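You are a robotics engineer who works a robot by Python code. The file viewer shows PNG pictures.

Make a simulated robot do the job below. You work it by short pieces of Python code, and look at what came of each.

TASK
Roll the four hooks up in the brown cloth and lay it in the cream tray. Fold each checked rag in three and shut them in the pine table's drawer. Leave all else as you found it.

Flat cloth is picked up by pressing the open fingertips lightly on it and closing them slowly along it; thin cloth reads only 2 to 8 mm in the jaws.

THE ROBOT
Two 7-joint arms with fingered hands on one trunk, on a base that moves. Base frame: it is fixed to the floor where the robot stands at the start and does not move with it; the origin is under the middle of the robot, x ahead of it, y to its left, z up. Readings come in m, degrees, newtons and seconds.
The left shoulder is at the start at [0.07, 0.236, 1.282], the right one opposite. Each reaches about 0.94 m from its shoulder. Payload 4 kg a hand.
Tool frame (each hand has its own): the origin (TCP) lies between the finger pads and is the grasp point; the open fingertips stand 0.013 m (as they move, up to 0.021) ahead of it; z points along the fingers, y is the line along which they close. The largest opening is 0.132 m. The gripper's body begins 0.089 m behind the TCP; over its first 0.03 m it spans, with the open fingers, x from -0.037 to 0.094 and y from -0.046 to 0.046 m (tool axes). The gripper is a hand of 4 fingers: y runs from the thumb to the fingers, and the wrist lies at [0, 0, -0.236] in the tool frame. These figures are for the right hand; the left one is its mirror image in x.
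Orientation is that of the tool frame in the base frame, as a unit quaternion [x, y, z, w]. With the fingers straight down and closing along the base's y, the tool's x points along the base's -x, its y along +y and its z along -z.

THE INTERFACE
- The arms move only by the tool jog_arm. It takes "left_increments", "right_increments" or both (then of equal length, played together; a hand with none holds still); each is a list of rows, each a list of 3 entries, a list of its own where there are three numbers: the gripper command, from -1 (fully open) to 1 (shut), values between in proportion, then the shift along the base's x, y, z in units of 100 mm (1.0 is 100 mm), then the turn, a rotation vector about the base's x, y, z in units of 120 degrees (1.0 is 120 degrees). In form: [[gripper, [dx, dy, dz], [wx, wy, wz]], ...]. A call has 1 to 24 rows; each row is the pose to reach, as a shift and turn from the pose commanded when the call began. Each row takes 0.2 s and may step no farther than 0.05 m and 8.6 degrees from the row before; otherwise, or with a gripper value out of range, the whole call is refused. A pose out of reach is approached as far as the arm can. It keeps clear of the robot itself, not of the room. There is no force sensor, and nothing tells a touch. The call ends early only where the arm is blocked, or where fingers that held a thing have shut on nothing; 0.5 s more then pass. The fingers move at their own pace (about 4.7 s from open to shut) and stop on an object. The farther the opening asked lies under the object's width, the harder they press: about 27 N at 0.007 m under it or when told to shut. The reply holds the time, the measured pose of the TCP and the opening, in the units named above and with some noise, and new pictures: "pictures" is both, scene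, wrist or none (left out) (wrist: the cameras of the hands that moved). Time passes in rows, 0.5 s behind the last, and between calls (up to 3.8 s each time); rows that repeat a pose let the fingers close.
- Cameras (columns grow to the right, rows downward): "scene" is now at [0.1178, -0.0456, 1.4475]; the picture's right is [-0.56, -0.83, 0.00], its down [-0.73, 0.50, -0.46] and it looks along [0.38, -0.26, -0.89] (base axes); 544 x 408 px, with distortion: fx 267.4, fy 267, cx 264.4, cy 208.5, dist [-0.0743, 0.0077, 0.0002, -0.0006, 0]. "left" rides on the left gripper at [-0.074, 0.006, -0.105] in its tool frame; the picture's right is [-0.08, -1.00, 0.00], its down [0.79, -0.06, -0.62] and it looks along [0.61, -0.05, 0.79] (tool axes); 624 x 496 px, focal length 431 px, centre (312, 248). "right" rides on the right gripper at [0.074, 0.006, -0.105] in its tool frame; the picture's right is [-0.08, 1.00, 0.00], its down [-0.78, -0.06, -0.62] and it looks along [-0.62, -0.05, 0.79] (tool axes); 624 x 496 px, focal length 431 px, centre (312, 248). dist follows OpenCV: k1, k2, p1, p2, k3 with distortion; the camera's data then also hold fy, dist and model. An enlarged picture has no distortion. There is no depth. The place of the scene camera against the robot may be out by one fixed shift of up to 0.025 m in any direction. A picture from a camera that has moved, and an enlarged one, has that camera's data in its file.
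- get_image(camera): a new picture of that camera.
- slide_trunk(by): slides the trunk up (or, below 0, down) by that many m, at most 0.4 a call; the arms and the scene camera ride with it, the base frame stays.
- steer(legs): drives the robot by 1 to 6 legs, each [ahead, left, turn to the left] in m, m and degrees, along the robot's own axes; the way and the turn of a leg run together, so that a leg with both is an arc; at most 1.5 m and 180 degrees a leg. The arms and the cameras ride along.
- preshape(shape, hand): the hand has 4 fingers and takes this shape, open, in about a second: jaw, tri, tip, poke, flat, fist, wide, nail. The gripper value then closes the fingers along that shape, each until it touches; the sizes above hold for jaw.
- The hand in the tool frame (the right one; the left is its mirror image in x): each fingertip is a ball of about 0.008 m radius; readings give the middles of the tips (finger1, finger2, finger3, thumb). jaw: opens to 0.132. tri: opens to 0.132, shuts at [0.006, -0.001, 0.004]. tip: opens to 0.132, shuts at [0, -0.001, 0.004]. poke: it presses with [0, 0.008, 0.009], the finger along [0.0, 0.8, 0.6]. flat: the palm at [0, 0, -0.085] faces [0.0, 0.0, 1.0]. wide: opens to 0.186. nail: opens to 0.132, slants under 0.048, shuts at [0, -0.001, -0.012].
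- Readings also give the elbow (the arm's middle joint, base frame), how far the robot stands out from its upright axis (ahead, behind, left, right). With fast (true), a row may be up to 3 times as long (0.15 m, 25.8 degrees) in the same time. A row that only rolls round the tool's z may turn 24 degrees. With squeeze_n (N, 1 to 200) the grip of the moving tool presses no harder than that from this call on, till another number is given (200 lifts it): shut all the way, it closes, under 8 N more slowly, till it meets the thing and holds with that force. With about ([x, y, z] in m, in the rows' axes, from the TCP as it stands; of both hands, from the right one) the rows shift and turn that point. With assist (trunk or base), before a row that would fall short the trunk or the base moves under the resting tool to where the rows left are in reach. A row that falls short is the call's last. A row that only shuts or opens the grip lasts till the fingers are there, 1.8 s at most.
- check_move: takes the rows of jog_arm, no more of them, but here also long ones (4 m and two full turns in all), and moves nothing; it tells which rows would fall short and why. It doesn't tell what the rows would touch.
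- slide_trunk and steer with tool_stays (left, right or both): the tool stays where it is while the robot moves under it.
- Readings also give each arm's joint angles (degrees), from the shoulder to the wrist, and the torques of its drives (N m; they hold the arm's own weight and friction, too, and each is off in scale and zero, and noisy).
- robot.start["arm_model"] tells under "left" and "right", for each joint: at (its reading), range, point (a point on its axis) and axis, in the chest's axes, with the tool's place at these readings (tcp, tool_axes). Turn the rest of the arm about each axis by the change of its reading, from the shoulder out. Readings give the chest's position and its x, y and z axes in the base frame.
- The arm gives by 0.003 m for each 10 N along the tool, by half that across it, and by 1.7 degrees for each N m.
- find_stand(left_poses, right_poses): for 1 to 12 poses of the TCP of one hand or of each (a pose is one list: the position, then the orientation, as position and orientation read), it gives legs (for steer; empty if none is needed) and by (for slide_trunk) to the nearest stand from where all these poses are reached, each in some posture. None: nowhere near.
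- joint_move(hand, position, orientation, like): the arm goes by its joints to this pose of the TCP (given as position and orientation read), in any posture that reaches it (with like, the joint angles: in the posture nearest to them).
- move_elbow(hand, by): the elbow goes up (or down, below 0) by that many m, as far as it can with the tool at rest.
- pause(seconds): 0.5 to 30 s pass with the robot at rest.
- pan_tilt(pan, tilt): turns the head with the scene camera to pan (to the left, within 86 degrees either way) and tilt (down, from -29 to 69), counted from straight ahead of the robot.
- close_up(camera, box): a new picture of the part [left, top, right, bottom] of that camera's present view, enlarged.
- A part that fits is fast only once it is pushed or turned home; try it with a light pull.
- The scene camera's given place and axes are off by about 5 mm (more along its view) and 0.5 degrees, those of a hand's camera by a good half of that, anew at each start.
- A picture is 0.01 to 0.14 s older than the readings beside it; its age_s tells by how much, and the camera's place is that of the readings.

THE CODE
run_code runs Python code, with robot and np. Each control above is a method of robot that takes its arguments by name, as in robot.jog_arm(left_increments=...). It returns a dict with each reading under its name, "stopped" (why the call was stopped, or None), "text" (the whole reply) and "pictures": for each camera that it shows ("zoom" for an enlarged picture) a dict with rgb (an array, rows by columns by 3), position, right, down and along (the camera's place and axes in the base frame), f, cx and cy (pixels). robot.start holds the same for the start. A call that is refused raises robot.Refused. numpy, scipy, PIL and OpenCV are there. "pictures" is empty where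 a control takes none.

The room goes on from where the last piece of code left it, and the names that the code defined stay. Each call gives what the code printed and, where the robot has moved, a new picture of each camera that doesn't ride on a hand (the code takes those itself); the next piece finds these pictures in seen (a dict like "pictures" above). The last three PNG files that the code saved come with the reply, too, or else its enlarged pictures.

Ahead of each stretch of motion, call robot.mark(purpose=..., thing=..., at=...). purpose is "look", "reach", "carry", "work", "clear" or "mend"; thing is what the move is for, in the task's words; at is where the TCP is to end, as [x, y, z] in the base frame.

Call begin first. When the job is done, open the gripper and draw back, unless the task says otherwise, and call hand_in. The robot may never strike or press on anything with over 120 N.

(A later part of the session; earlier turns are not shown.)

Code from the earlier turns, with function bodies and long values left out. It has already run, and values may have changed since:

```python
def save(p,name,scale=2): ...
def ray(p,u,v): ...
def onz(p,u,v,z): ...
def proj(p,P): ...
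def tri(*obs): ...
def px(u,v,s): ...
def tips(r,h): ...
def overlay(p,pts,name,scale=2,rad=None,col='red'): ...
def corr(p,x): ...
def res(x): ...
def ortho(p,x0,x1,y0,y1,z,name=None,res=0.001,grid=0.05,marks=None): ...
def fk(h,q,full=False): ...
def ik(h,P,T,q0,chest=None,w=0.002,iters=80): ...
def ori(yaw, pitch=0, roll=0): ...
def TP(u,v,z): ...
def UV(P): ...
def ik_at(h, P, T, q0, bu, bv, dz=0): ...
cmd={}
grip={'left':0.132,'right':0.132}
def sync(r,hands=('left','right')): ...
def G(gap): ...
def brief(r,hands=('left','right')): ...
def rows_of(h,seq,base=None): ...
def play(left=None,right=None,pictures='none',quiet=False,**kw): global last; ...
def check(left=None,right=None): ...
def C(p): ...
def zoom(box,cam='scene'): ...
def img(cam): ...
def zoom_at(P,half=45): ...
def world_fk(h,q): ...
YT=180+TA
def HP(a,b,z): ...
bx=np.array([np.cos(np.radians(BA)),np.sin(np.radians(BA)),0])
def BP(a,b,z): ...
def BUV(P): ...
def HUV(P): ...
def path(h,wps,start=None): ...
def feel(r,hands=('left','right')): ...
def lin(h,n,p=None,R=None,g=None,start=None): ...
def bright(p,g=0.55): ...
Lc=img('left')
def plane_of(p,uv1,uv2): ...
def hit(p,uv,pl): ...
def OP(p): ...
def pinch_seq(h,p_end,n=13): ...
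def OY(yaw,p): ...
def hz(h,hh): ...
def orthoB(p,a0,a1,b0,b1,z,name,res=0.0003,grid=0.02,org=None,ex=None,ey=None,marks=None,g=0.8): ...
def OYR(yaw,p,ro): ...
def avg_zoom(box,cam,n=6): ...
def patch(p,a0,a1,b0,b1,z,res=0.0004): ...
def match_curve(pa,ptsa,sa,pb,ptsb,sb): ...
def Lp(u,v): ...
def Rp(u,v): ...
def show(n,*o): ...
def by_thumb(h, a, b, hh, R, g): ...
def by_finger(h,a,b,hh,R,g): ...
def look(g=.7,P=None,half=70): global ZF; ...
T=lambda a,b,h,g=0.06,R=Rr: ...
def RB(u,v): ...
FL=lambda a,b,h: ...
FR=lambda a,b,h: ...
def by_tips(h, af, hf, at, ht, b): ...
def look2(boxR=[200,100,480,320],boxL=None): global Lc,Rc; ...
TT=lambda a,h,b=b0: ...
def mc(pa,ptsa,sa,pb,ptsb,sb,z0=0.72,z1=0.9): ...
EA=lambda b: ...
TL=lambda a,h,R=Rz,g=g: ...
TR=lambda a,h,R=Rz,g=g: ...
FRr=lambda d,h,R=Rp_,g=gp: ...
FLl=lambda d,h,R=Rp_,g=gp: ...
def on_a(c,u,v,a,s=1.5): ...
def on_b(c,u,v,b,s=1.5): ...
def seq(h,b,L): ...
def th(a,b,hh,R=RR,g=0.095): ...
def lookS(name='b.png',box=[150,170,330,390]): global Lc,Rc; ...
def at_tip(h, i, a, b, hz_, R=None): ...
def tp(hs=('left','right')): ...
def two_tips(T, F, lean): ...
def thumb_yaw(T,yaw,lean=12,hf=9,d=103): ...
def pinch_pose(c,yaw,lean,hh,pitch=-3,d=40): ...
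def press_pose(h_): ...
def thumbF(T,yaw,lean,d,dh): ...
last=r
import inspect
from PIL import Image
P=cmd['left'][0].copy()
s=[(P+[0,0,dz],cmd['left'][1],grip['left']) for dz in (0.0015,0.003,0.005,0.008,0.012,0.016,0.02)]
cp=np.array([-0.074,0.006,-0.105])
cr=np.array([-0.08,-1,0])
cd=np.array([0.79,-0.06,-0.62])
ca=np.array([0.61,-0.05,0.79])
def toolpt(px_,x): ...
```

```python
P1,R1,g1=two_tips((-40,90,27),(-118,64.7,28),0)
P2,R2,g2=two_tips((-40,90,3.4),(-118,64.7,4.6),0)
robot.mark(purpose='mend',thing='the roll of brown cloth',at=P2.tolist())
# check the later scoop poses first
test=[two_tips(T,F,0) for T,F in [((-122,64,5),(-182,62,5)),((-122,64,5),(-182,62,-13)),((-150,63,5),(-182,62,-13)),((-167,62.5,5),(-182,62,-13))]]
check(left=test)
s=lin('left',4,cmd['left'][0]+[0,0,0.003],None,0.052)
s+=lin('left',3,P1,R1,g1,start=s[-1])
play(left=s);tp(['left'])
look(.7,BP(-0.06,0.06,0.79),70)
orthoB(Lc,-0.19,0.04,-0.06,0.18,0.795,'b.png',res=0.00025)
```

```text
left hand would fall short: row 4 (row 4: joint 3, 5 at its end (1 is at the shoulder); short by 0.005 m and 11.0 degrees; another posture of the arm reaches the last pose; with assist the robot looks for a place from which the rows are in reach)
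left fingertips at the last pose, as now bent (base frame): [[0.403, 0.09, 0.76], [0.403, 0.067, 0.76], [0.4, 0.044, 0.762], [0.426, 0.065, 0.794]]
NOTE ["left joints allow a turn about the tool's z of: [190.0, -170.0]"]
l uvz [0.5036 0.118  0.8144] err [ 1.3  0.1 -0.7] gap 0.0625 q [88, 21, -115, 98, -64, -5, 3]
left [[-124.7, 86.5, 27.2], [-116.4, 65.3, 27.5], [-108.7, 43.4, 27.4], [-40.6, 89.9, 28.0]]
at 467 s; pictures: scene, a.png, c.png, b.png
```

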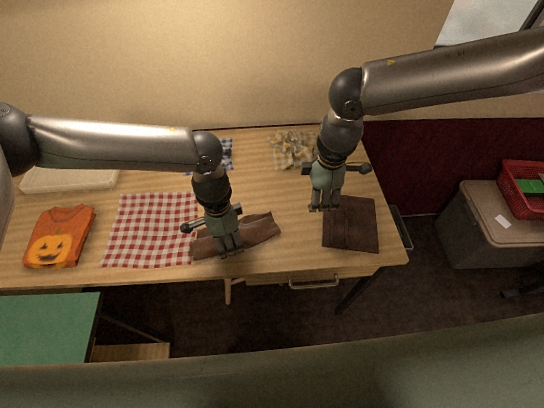

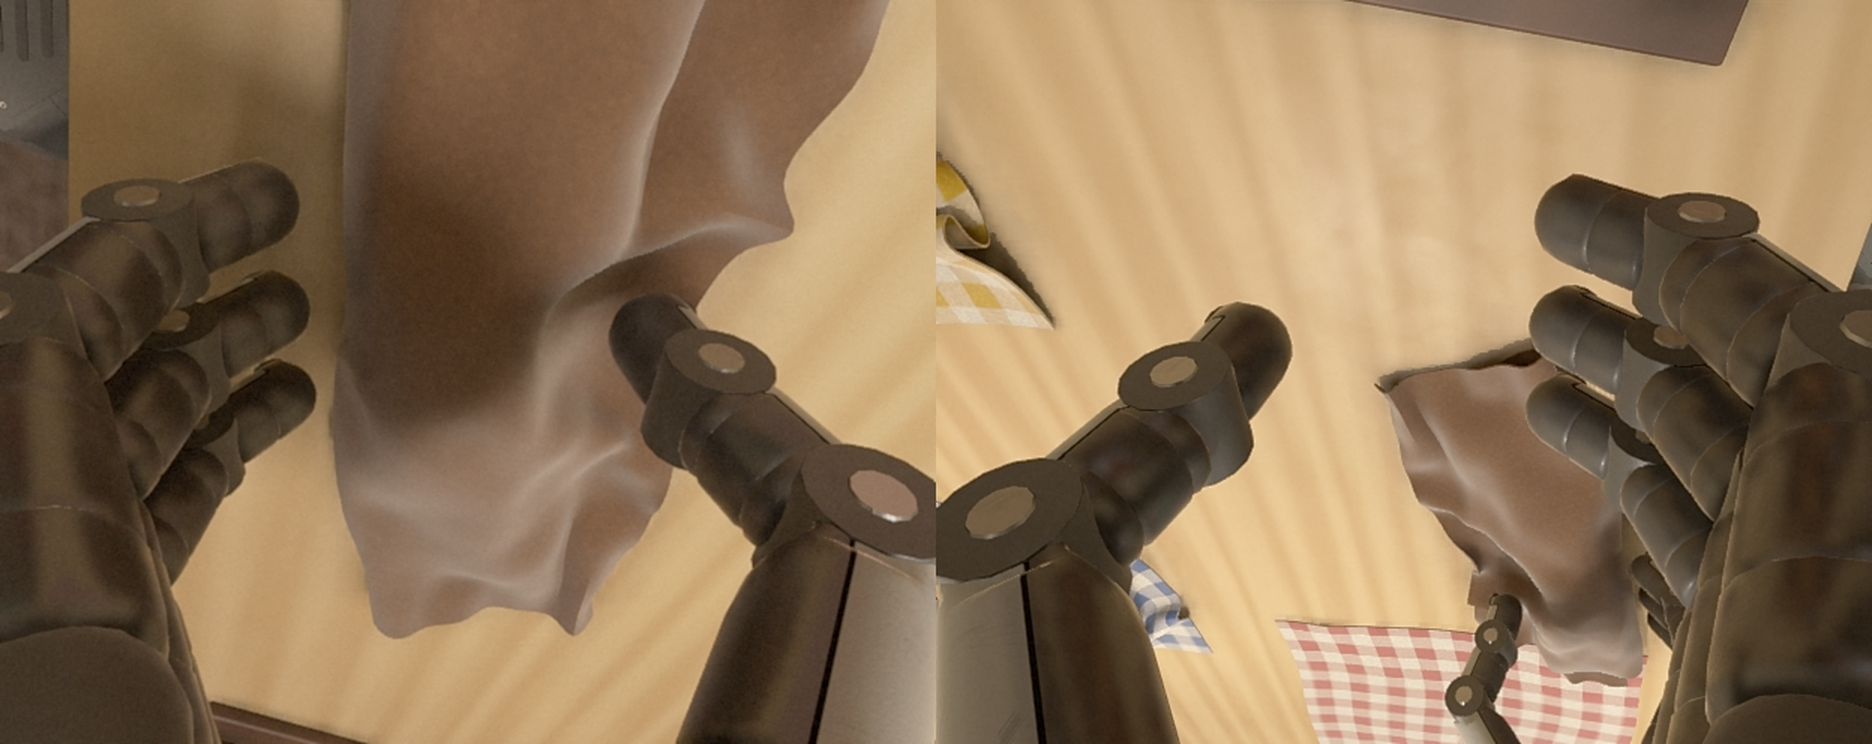

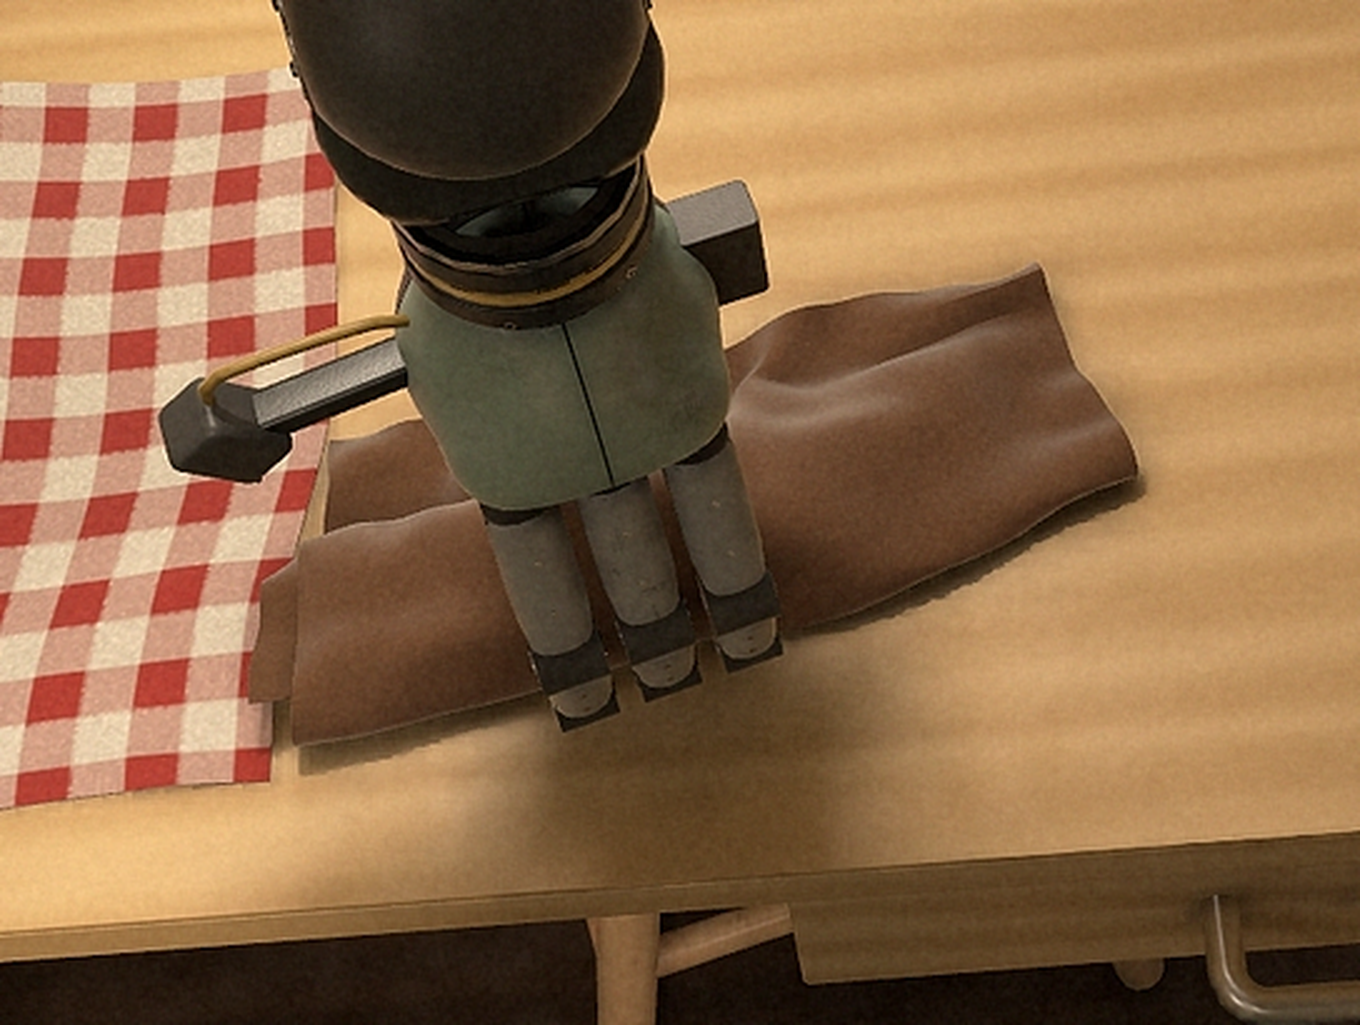

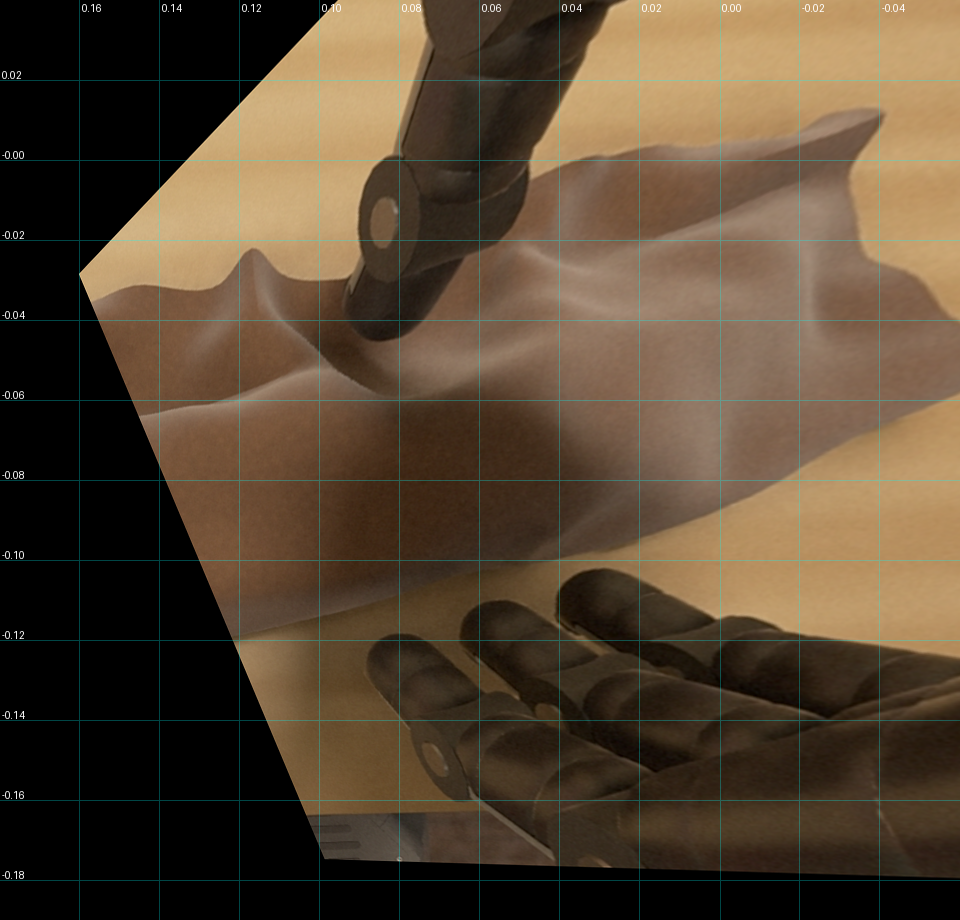

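```python
def tf_path(keys):
    # keys: list of (nrows,T,F); linear in tip positions
    out=[];T0,F0=np.array(keys[0][1],float),np.array(keys[0][2],float)
    for n,T,F in keys[1:]:
        T,F=np.array(T,float),np.array(F,float)
        for s_ in np.arange(1,n+1)/n: out.append(two_tips(T0+(T-T0)*s_,F0+(F-F0)*s_,0))
        T0,F0=T,F
    return out
test=tf_path([(0,(-40,90,5),(-118,65,5)),(5,(-122,64,5),(-182,62,5)),(4,(-122,64,5),(-182,62,-13)),(12,(-160,62.7,5),(-183,62,-13))])
check(left=test)
q0=np.array(last['left_joint angles'],float)
for v in (0.66,0.70):
  for p in (40,25,10,0):
    try: print(v,p,ik_at('left',TP(0.85,v,0.80),ori(YT,p),q0,0.17,0.13,0))
    except Exception as ex_: print(ex_)
```

```text
every row is in reach
left fingertips at the last pose, as now bent (base frame): [[0.39, 0.091, 0.753], [0.389, 0.069, 0.753], [0.386, 0.046, 0.753], [0.451, 0.063, 0.803]]
0.66 40 (array([  86.,   65., -137.,   72.,   -2.,   -2.,  -68.]), np.float64(0.0), np.float64(0.0), array([0.4 , 0.67, 1.25]))
0.66 25 (array([  89.,   58., -136.,   63.,  -22.,   10.,  -66.]), np.float64(0.0), np.float64(0.0), array([0.44, 0.65, 1.26]))
0.66 10 (array([  84.,   44., -135.,   39.,  -40.,   29.,  -70.]), np.float64(0.0), np.float64(0.0), array([0.5 , 0.59, 1.23]))
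0.66 0 (array([  75.,   31., -145.,   14.,  -44.,   51.,  -71.]), np.float64(0.0056), np.float64(2.4), array([0.53, 0.53, 1.18]))
0.7 40 (array([  83.,   66., -136.,   65.,   -1.,    4.,  -69.]), np.float64(0.0), np.float64(0.0), array([0.4 , 0.68, 1.24]))
0.7 25 (array([  88.,   57., -140.,   55.,  -18.,   17.,  -66.]), np.float64(0.0), np.float64(0.0), array([0.44, 0.65, 1.25]))
0.7 10 (array([  81.,   42., -145.,   30.,  -30.,   41.,  -64.]), np.float64(0.0), np.float64(0.0), array([0.5 , 0.59, 1.22]))
0.7 0 (array([  74.,   34., -145.,   12.,  -40.,   51.,  -71.]), np.float64(0.0115), np.float64(4.7), array([0.52, 0.55, 1.17]))
at 467 s; pictures: scene
```

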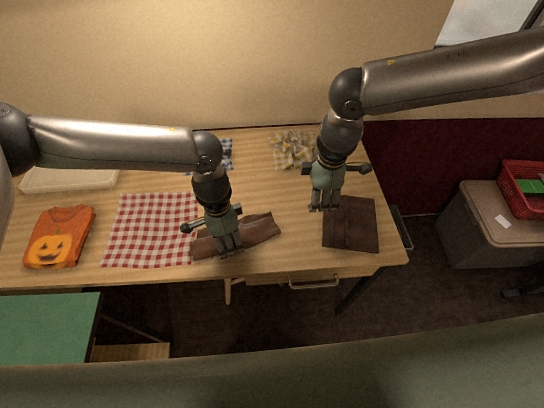

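```python
s=tf_path([(0,(-40,90,27),(-118,64.7,28)),(4,(-40.5,89.5,7),(-119,64,8.5)),(2,(-40.5,89.5,3.4),(-119,64,5.2)),
           (4,(-48,87,3.4),(-114,65.6,5.4))])
s+=[s[-1]]
play(left=s,squeeze_n=5);tp(['left'])
look(.7)
import shutil;shutil.copy('a.png','b.png')
# slide and turn
P0,R0_,g0=s[-1]
P3,R3,g3=two_tips((-108,67,3.6),(-177.3,64.7,5.6),0)
s=path('left',[(12,P3,R3,None)])
play(left=s);tp(['left'])
look(.7,BP(-0.13,0.05,0.79),70)
```

```text
NOTE ["left joints allow a turn about the tool's z of: [180.0, -180.0]"]
l uvz [0.5021 0.1172 0.7925] err [1.7 0.2 0.5] gap 0.0517 q [85, 20, -116, 96, -63, -6, 2]
left [[-120.5, 87.1, 5.0], [-113.5, 65.8, 5.0], [-106.5, 43.9, 5.3], [-47.7, 86.8, 5.2]]
NOTE ["left joints allow a turn about the tool's z of: [180.0, -180.0]"]
l uvz [0.4399 0.1093 0.7926] err [1.6 0.6 0.4] gap 0.049 q [86, 20, -119, 107, -62, -11, -5]
left [[-174.8, 88.5, 5.4], [-174.2, 65.0, 5.5], [-173.7, 42.6, 5.3], [-109.1, 67.3, 6.5]]
at 473 s; pictures: scene, b.png, a.png, c.png
```

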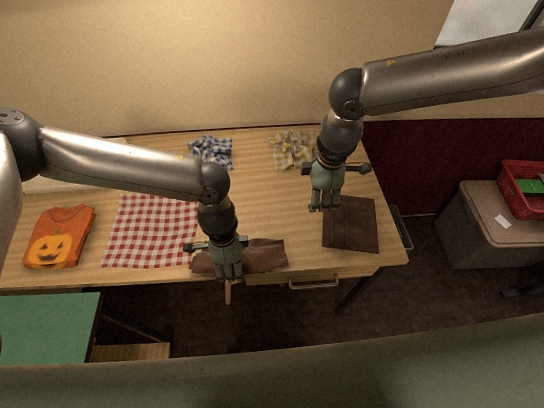

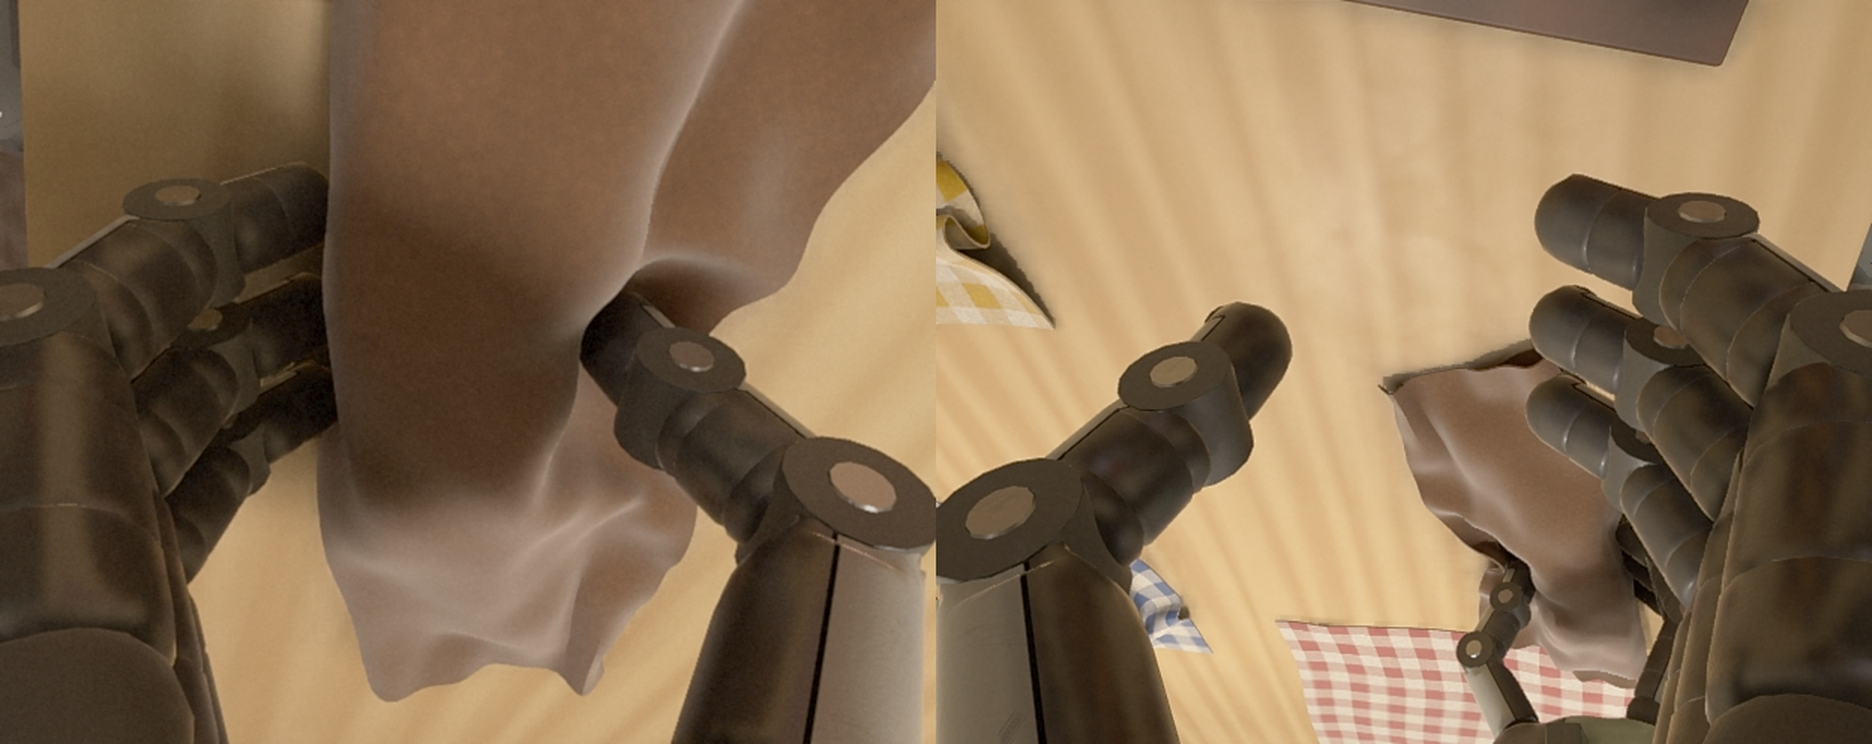

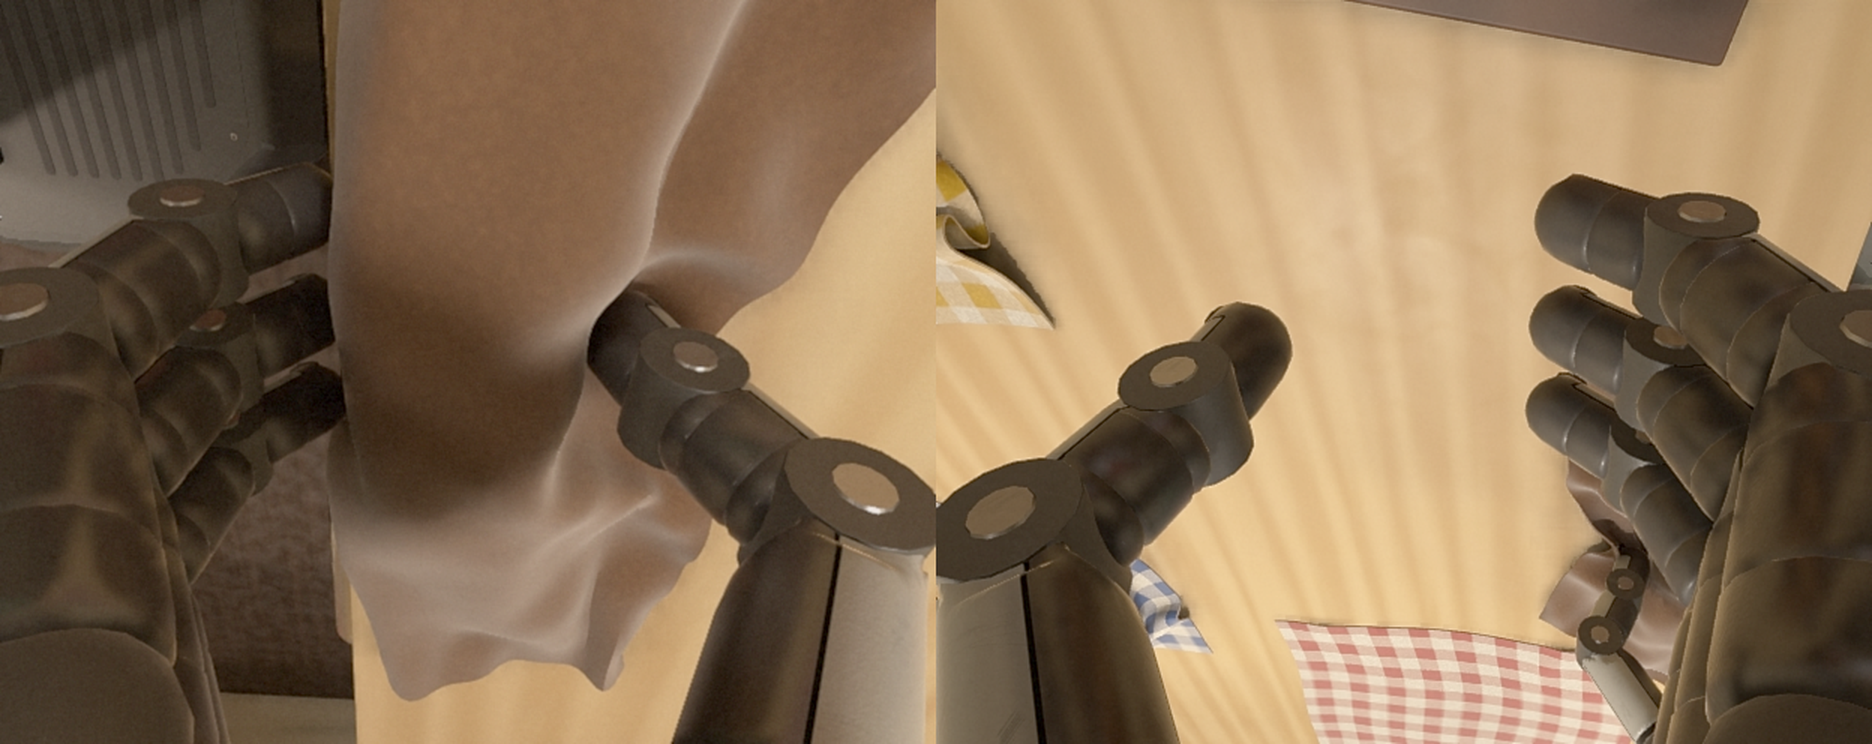

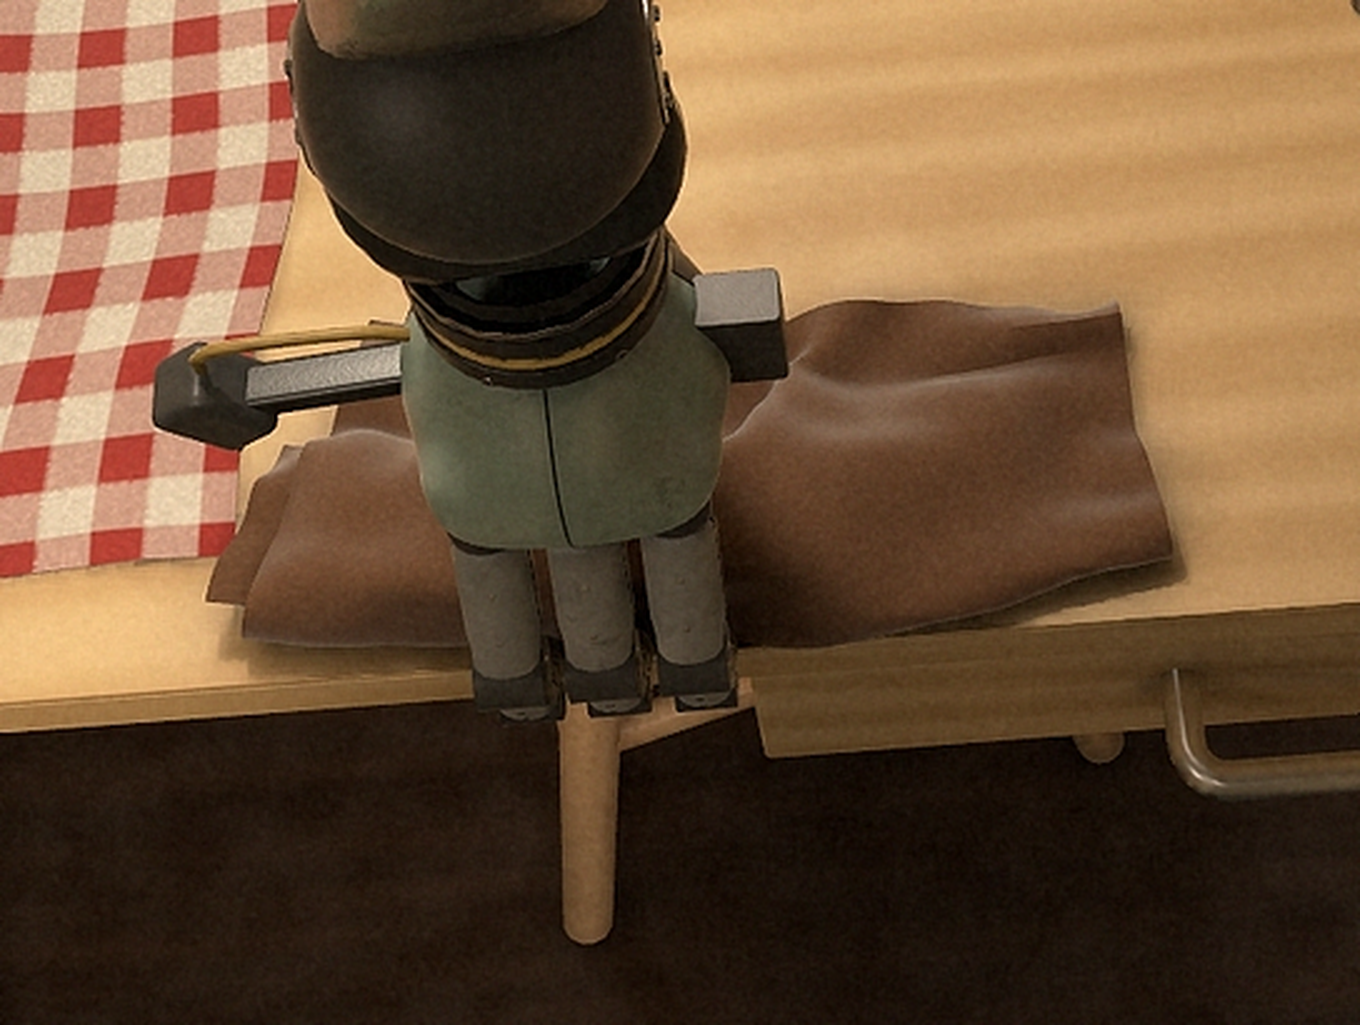

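```python
for q in [(328,20),(329,140),(354,660),(355,735),(320,60)]:
    print(q,np.round(BUV(onz(Lc,q[0]/1.5,q[1]/1.5,0.780))*1000,1)) if len(inspect.signature(onz).parameters)==4 else print(q,np.round(BUV(onz(Lc,(q[0]/1.5,q[1]/1.5),0.780))*1000,1))
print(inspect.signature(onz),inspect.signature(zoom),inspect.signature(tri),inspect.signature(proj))
print(np.round(BUV(Lc['position'])*1000,1))
Z1=zoom([170,0,290,96],'left');Z2=zoom([170,340,300,496],'left')
Image.fromarray(np.concatenate([np.array(Image.fromarray(bright(Z1,.5)['rgb']).resize((800,640))),np.array(Image.fromarray(bright(Z2,.5)['rgb']).resize((533,640)))],1)).save('a.png')
```

```text
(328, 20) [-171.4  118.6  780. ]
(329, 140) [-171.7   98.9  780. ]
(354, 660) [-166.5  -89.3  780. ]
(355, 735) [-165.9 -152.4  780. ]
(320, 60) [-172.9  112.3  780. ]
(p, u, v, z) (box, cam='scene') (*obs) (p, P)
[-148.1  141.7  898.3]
at 473 s; pictures: a.png
```

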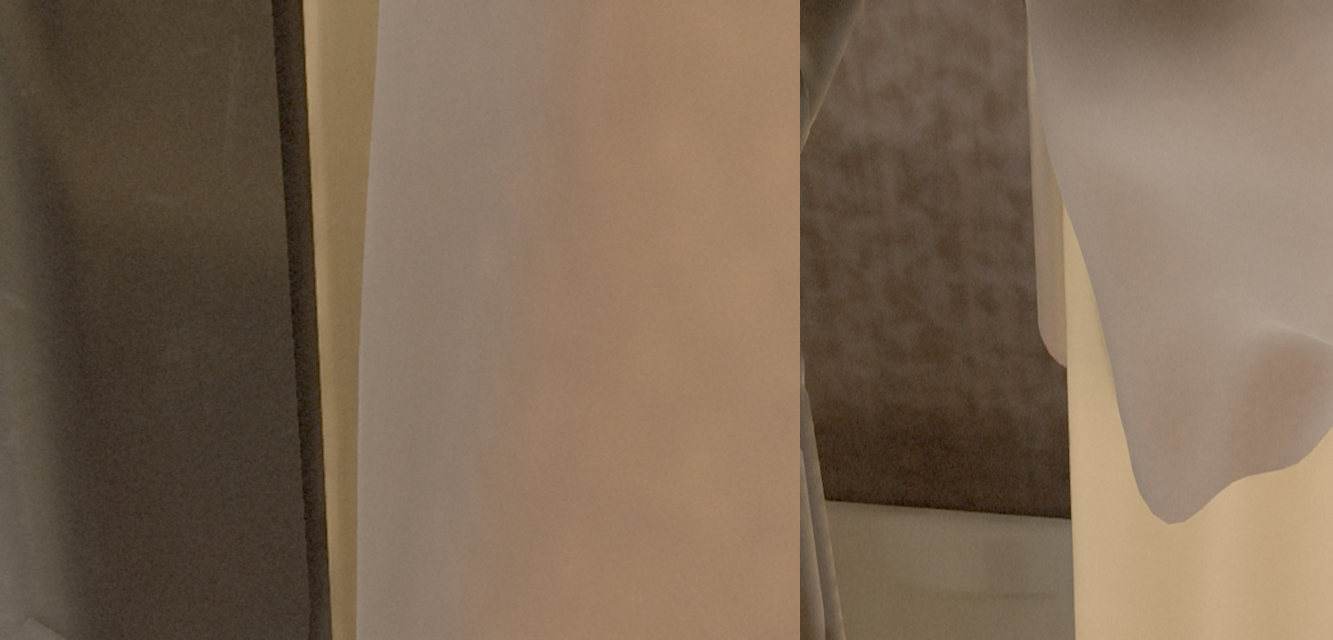

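```python
robot.mark(purpose='reach',thing='the roll of brown cloth, scooped at the table edge',at=two_tips((-162,65,4),(-183,64.3,-13),0)[0].tolist())
keys=[(0,(-108,67,3.6),(-177.3,64.7,5.6)),(3,(-110,67,3.6),(-188,64.4,5)),(4,(-112,67,3.6),(-187.5,64.4,-12)),(2,(-116,66.8,3.6),(-184.5,64.5,-13)),(6,(-136,66.1,3.6),(-184,64.5,-13))]
s=tf_path(keys)
play(left=s,squeeze_n=6);tp(['left']);feel(last,['left'])
look(.7,BP(-0.15,0.05,0.79),70)
```

```text
NOTE ["left joints allow a turn about the tool's z of: [190.0, -170.0]"]
l uvz [0.4206 0.1091 0.7816] err [ 1.1  0.5 -0.5] gap 0.035 q [83, 16, -125, 119, -64, -42, 12]
left [[-183.0, 88.0, -13.1], [-181.5, 64.9, -12.5], [-182.2, 41.6, -12.8], [-138.3, 66.9, 5.4]]
l tq [15.47, 0.1, 6.63, 3.6, -0.37, -0.26, -0.12] tips [[22.9, 4.4], [22.0, 4.1], [23.5, 4.0], [-24.7, 1.4]]
at 477 s; pictures: scene, a.png, c.png
```

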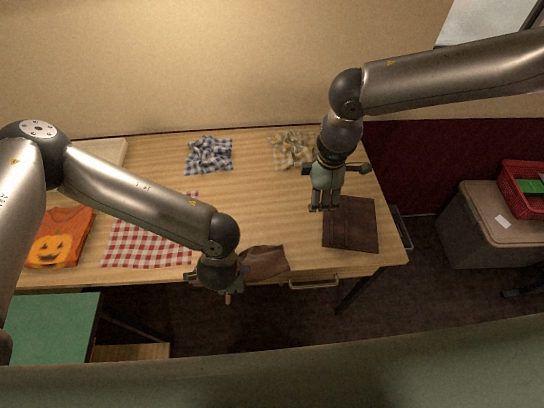

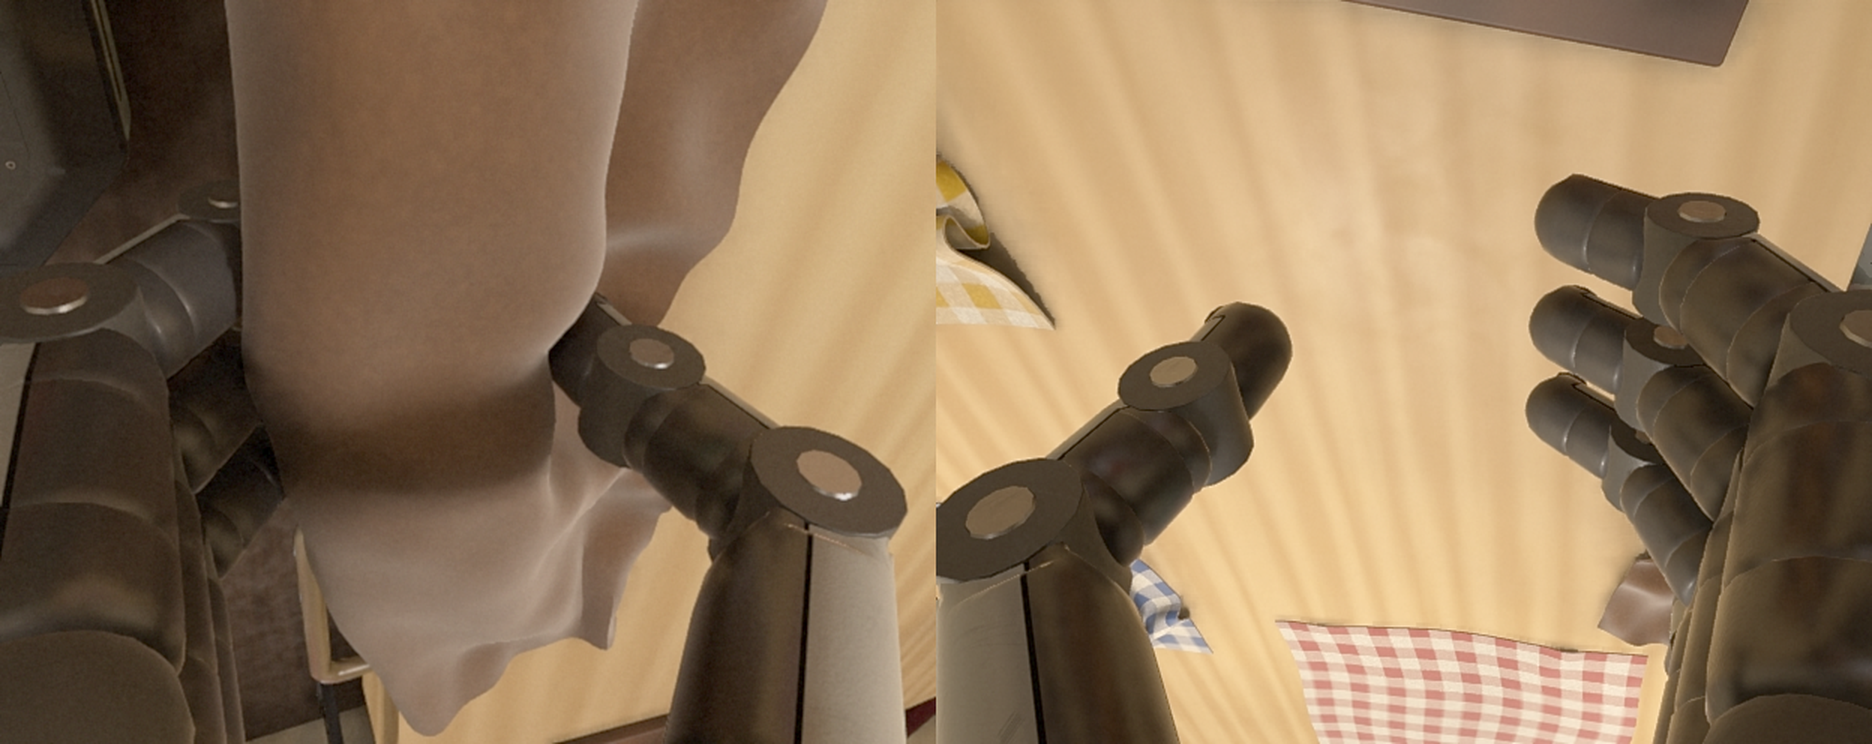

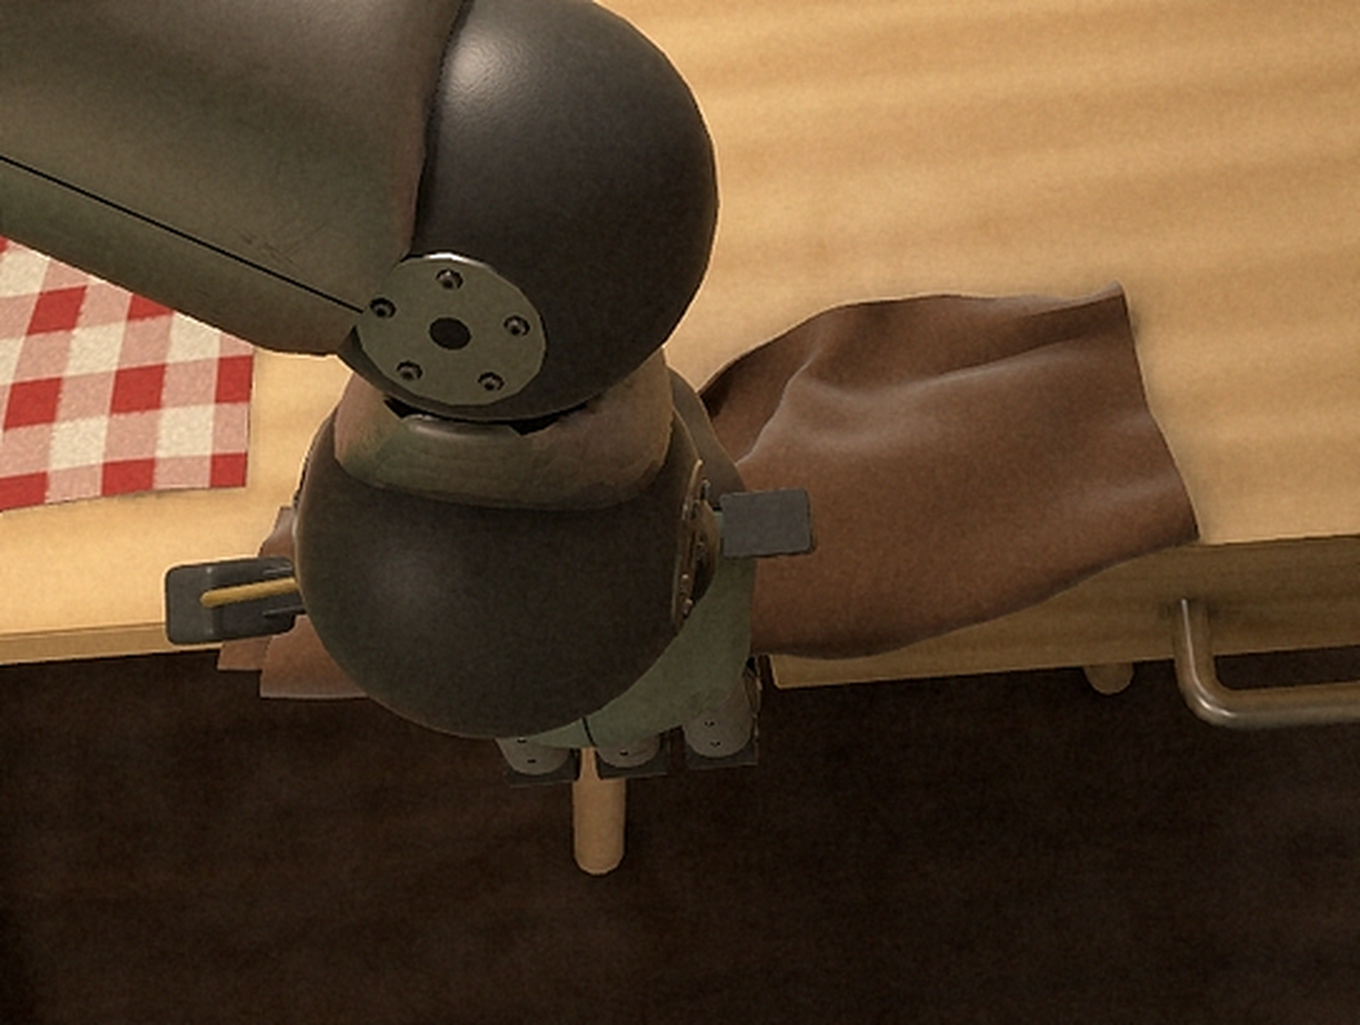

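```python
keys=[(0,(-136,66.1,3.6),(-184,64.5,-13)),(6,(-159,65.3,3.6),(-184.5,64.5,-13.5))]
s=tf_path(keys);print([round(x[2]*1000,1) for x in s])
s+=[s[-1]]
play(left=s,squeeze_n=6);tp(['left']);feel(last,['left'])
look(.7,BP(-0.17,0.05,0.79),70)
```

```text
[np.float64(29.3), np.float64(25.9), np.float64(22.4), np.float64(19.1), np.float64(15.9), np.float64(12.7)]
NOTE ["left joints allow a turn about the tool's z of: [220.0, -130.0]"]
l uvz [0.4084 0.1092 0.7803] err [ 1.6  0.6 -0.6] gap 0.0173 q [78, 3, -133, 120, -82, -61, 42]
left [[-184.3, 88.3, -13.2], [-183.9, 65.4, -14.1], [-183.0, 41.9, -14.1], [-160.5, 66.5, 4.1]]
l tq [13.14, -0.55, 5.15, 3.69, -0.86, -0.23, -0.08] tips [[13.6, 3.4], [14.4, 4.1], [14.2, 4.4], [-15.2, 2.0]]
at 480 s; pictures: scene, a.png, c.png
```

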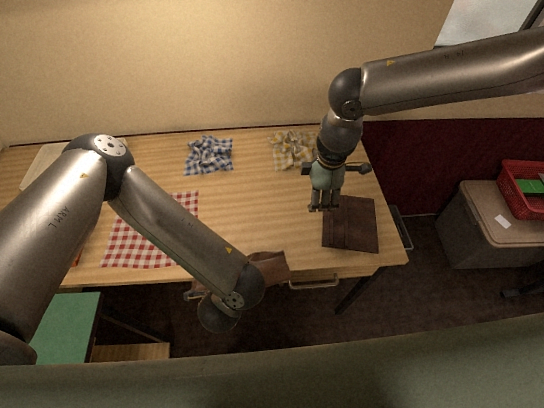

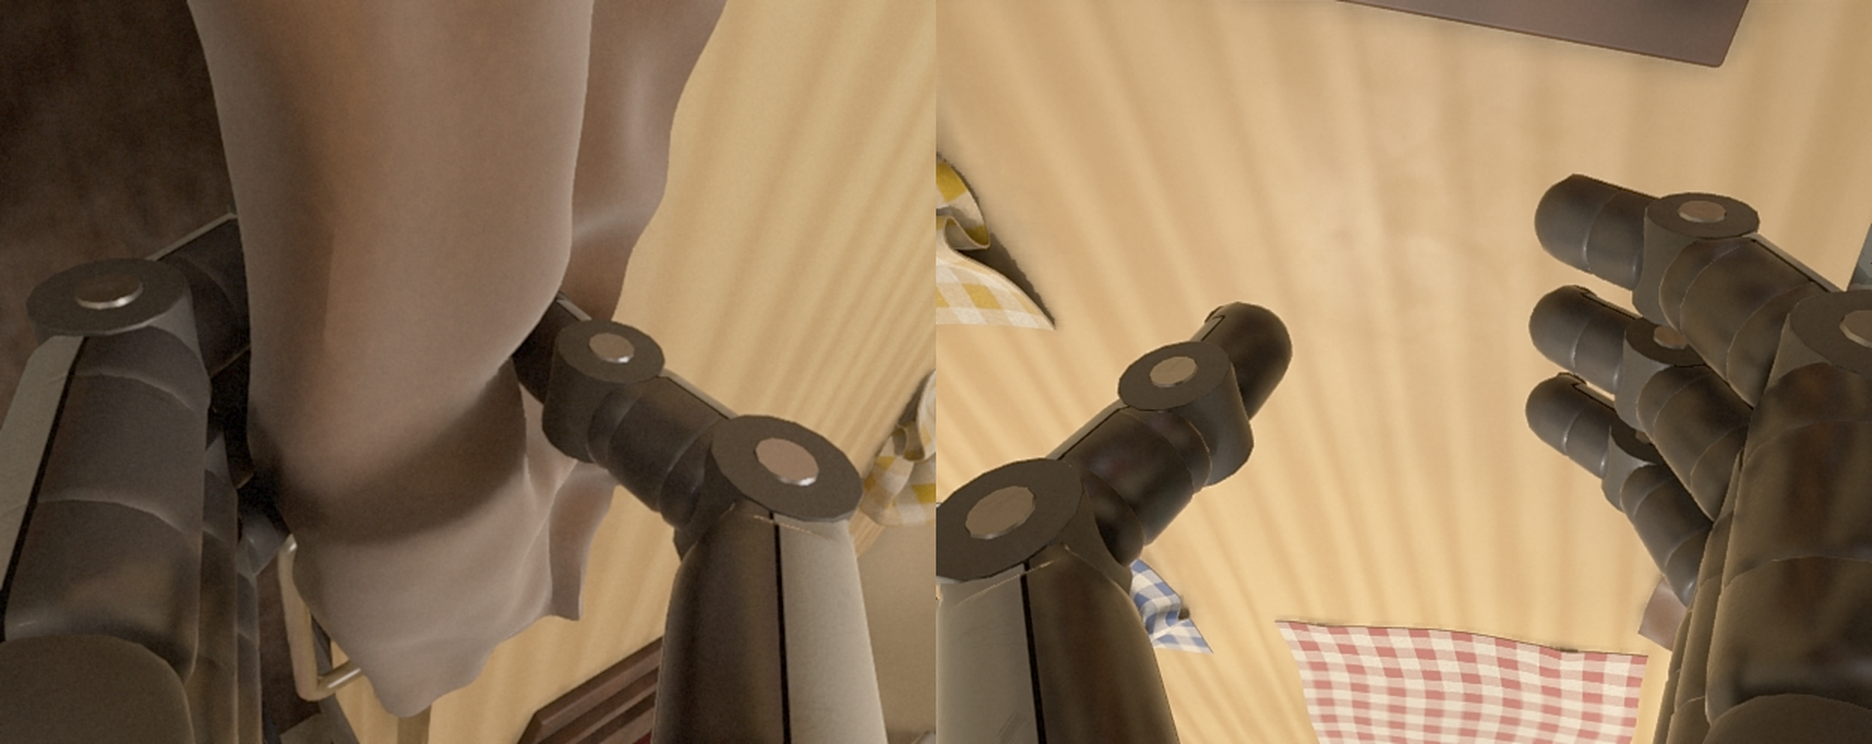

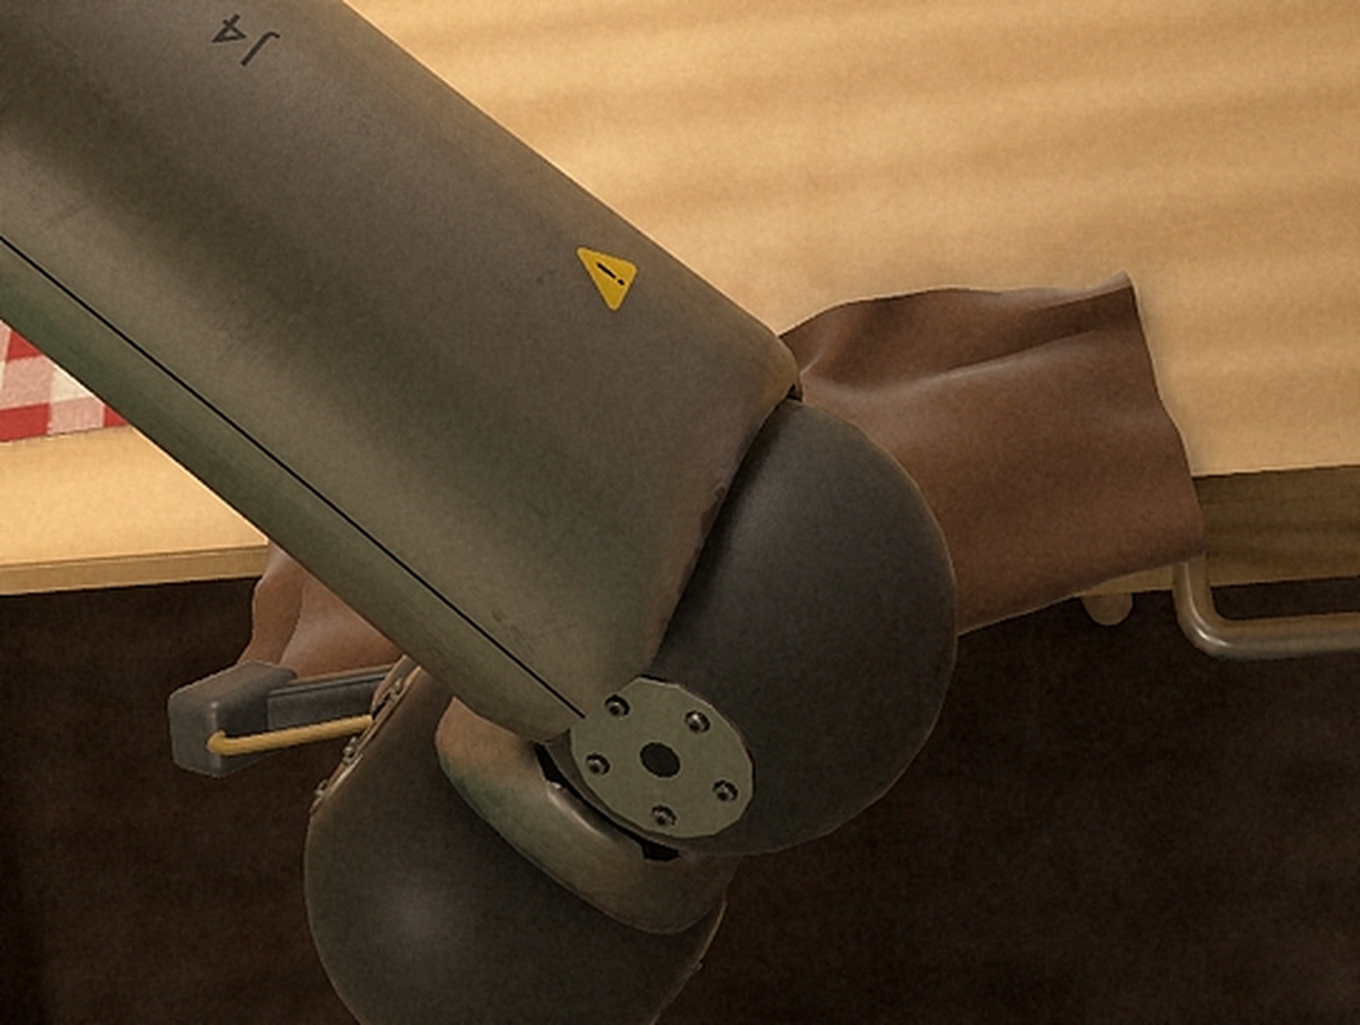

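```python
robot.mark(purpose='carry',thing='the roll of brown cloth with the hooks',at=TP(0.86,0.70,0.80).tolist())
P,R,g=cmd['left'][0].copy(),cmd['left'][1].copy(),grip['left']
s=[(P+np.array([0,0,dz])+bx*da,R,0.0) for da,dz in [(-0.001,0.0012),(-0.002,0.0025),(-0.003,0.004),(-0.003,0.006),(-0.003,0.010),(-0.003,0.016),(-0.002,0.023),(0.004,0.029),(0.014,0.033),(0.028,0.035),(0.042,0.036),(0.05,0.036)]]
play(left=s,squeeze_n=5);tp(['left']);feel(last,['left'])
look(.7,BP(-0.14,0.05,0.81),80)
```

```text
NOTE ["left joints allow a turn about the tool's z of: [210.0, -150.0]"]
l uvz [0.4585 0.1077 0.816 ] err [ 1.7  0.5 -0.9] gap 0.009 q [91, 4, -134, 122, -69, -52, 32]
left [[-129.9, 87.7, 23.3], [-130.1, 65.0, 22.3], [-129.1, 42.2, 23.5], [-112.4, 65.7, 38.6]]
l tq [16.11, 0.96, 5.79, 2.77, -0.85, -0.67, -0.11] tips [[9.7, 5.1], [11.0, 5.5], [10.0, 4.8], [-12.8, 1.9]]
at 484 s; pictures: scene, a.png, c.png
```

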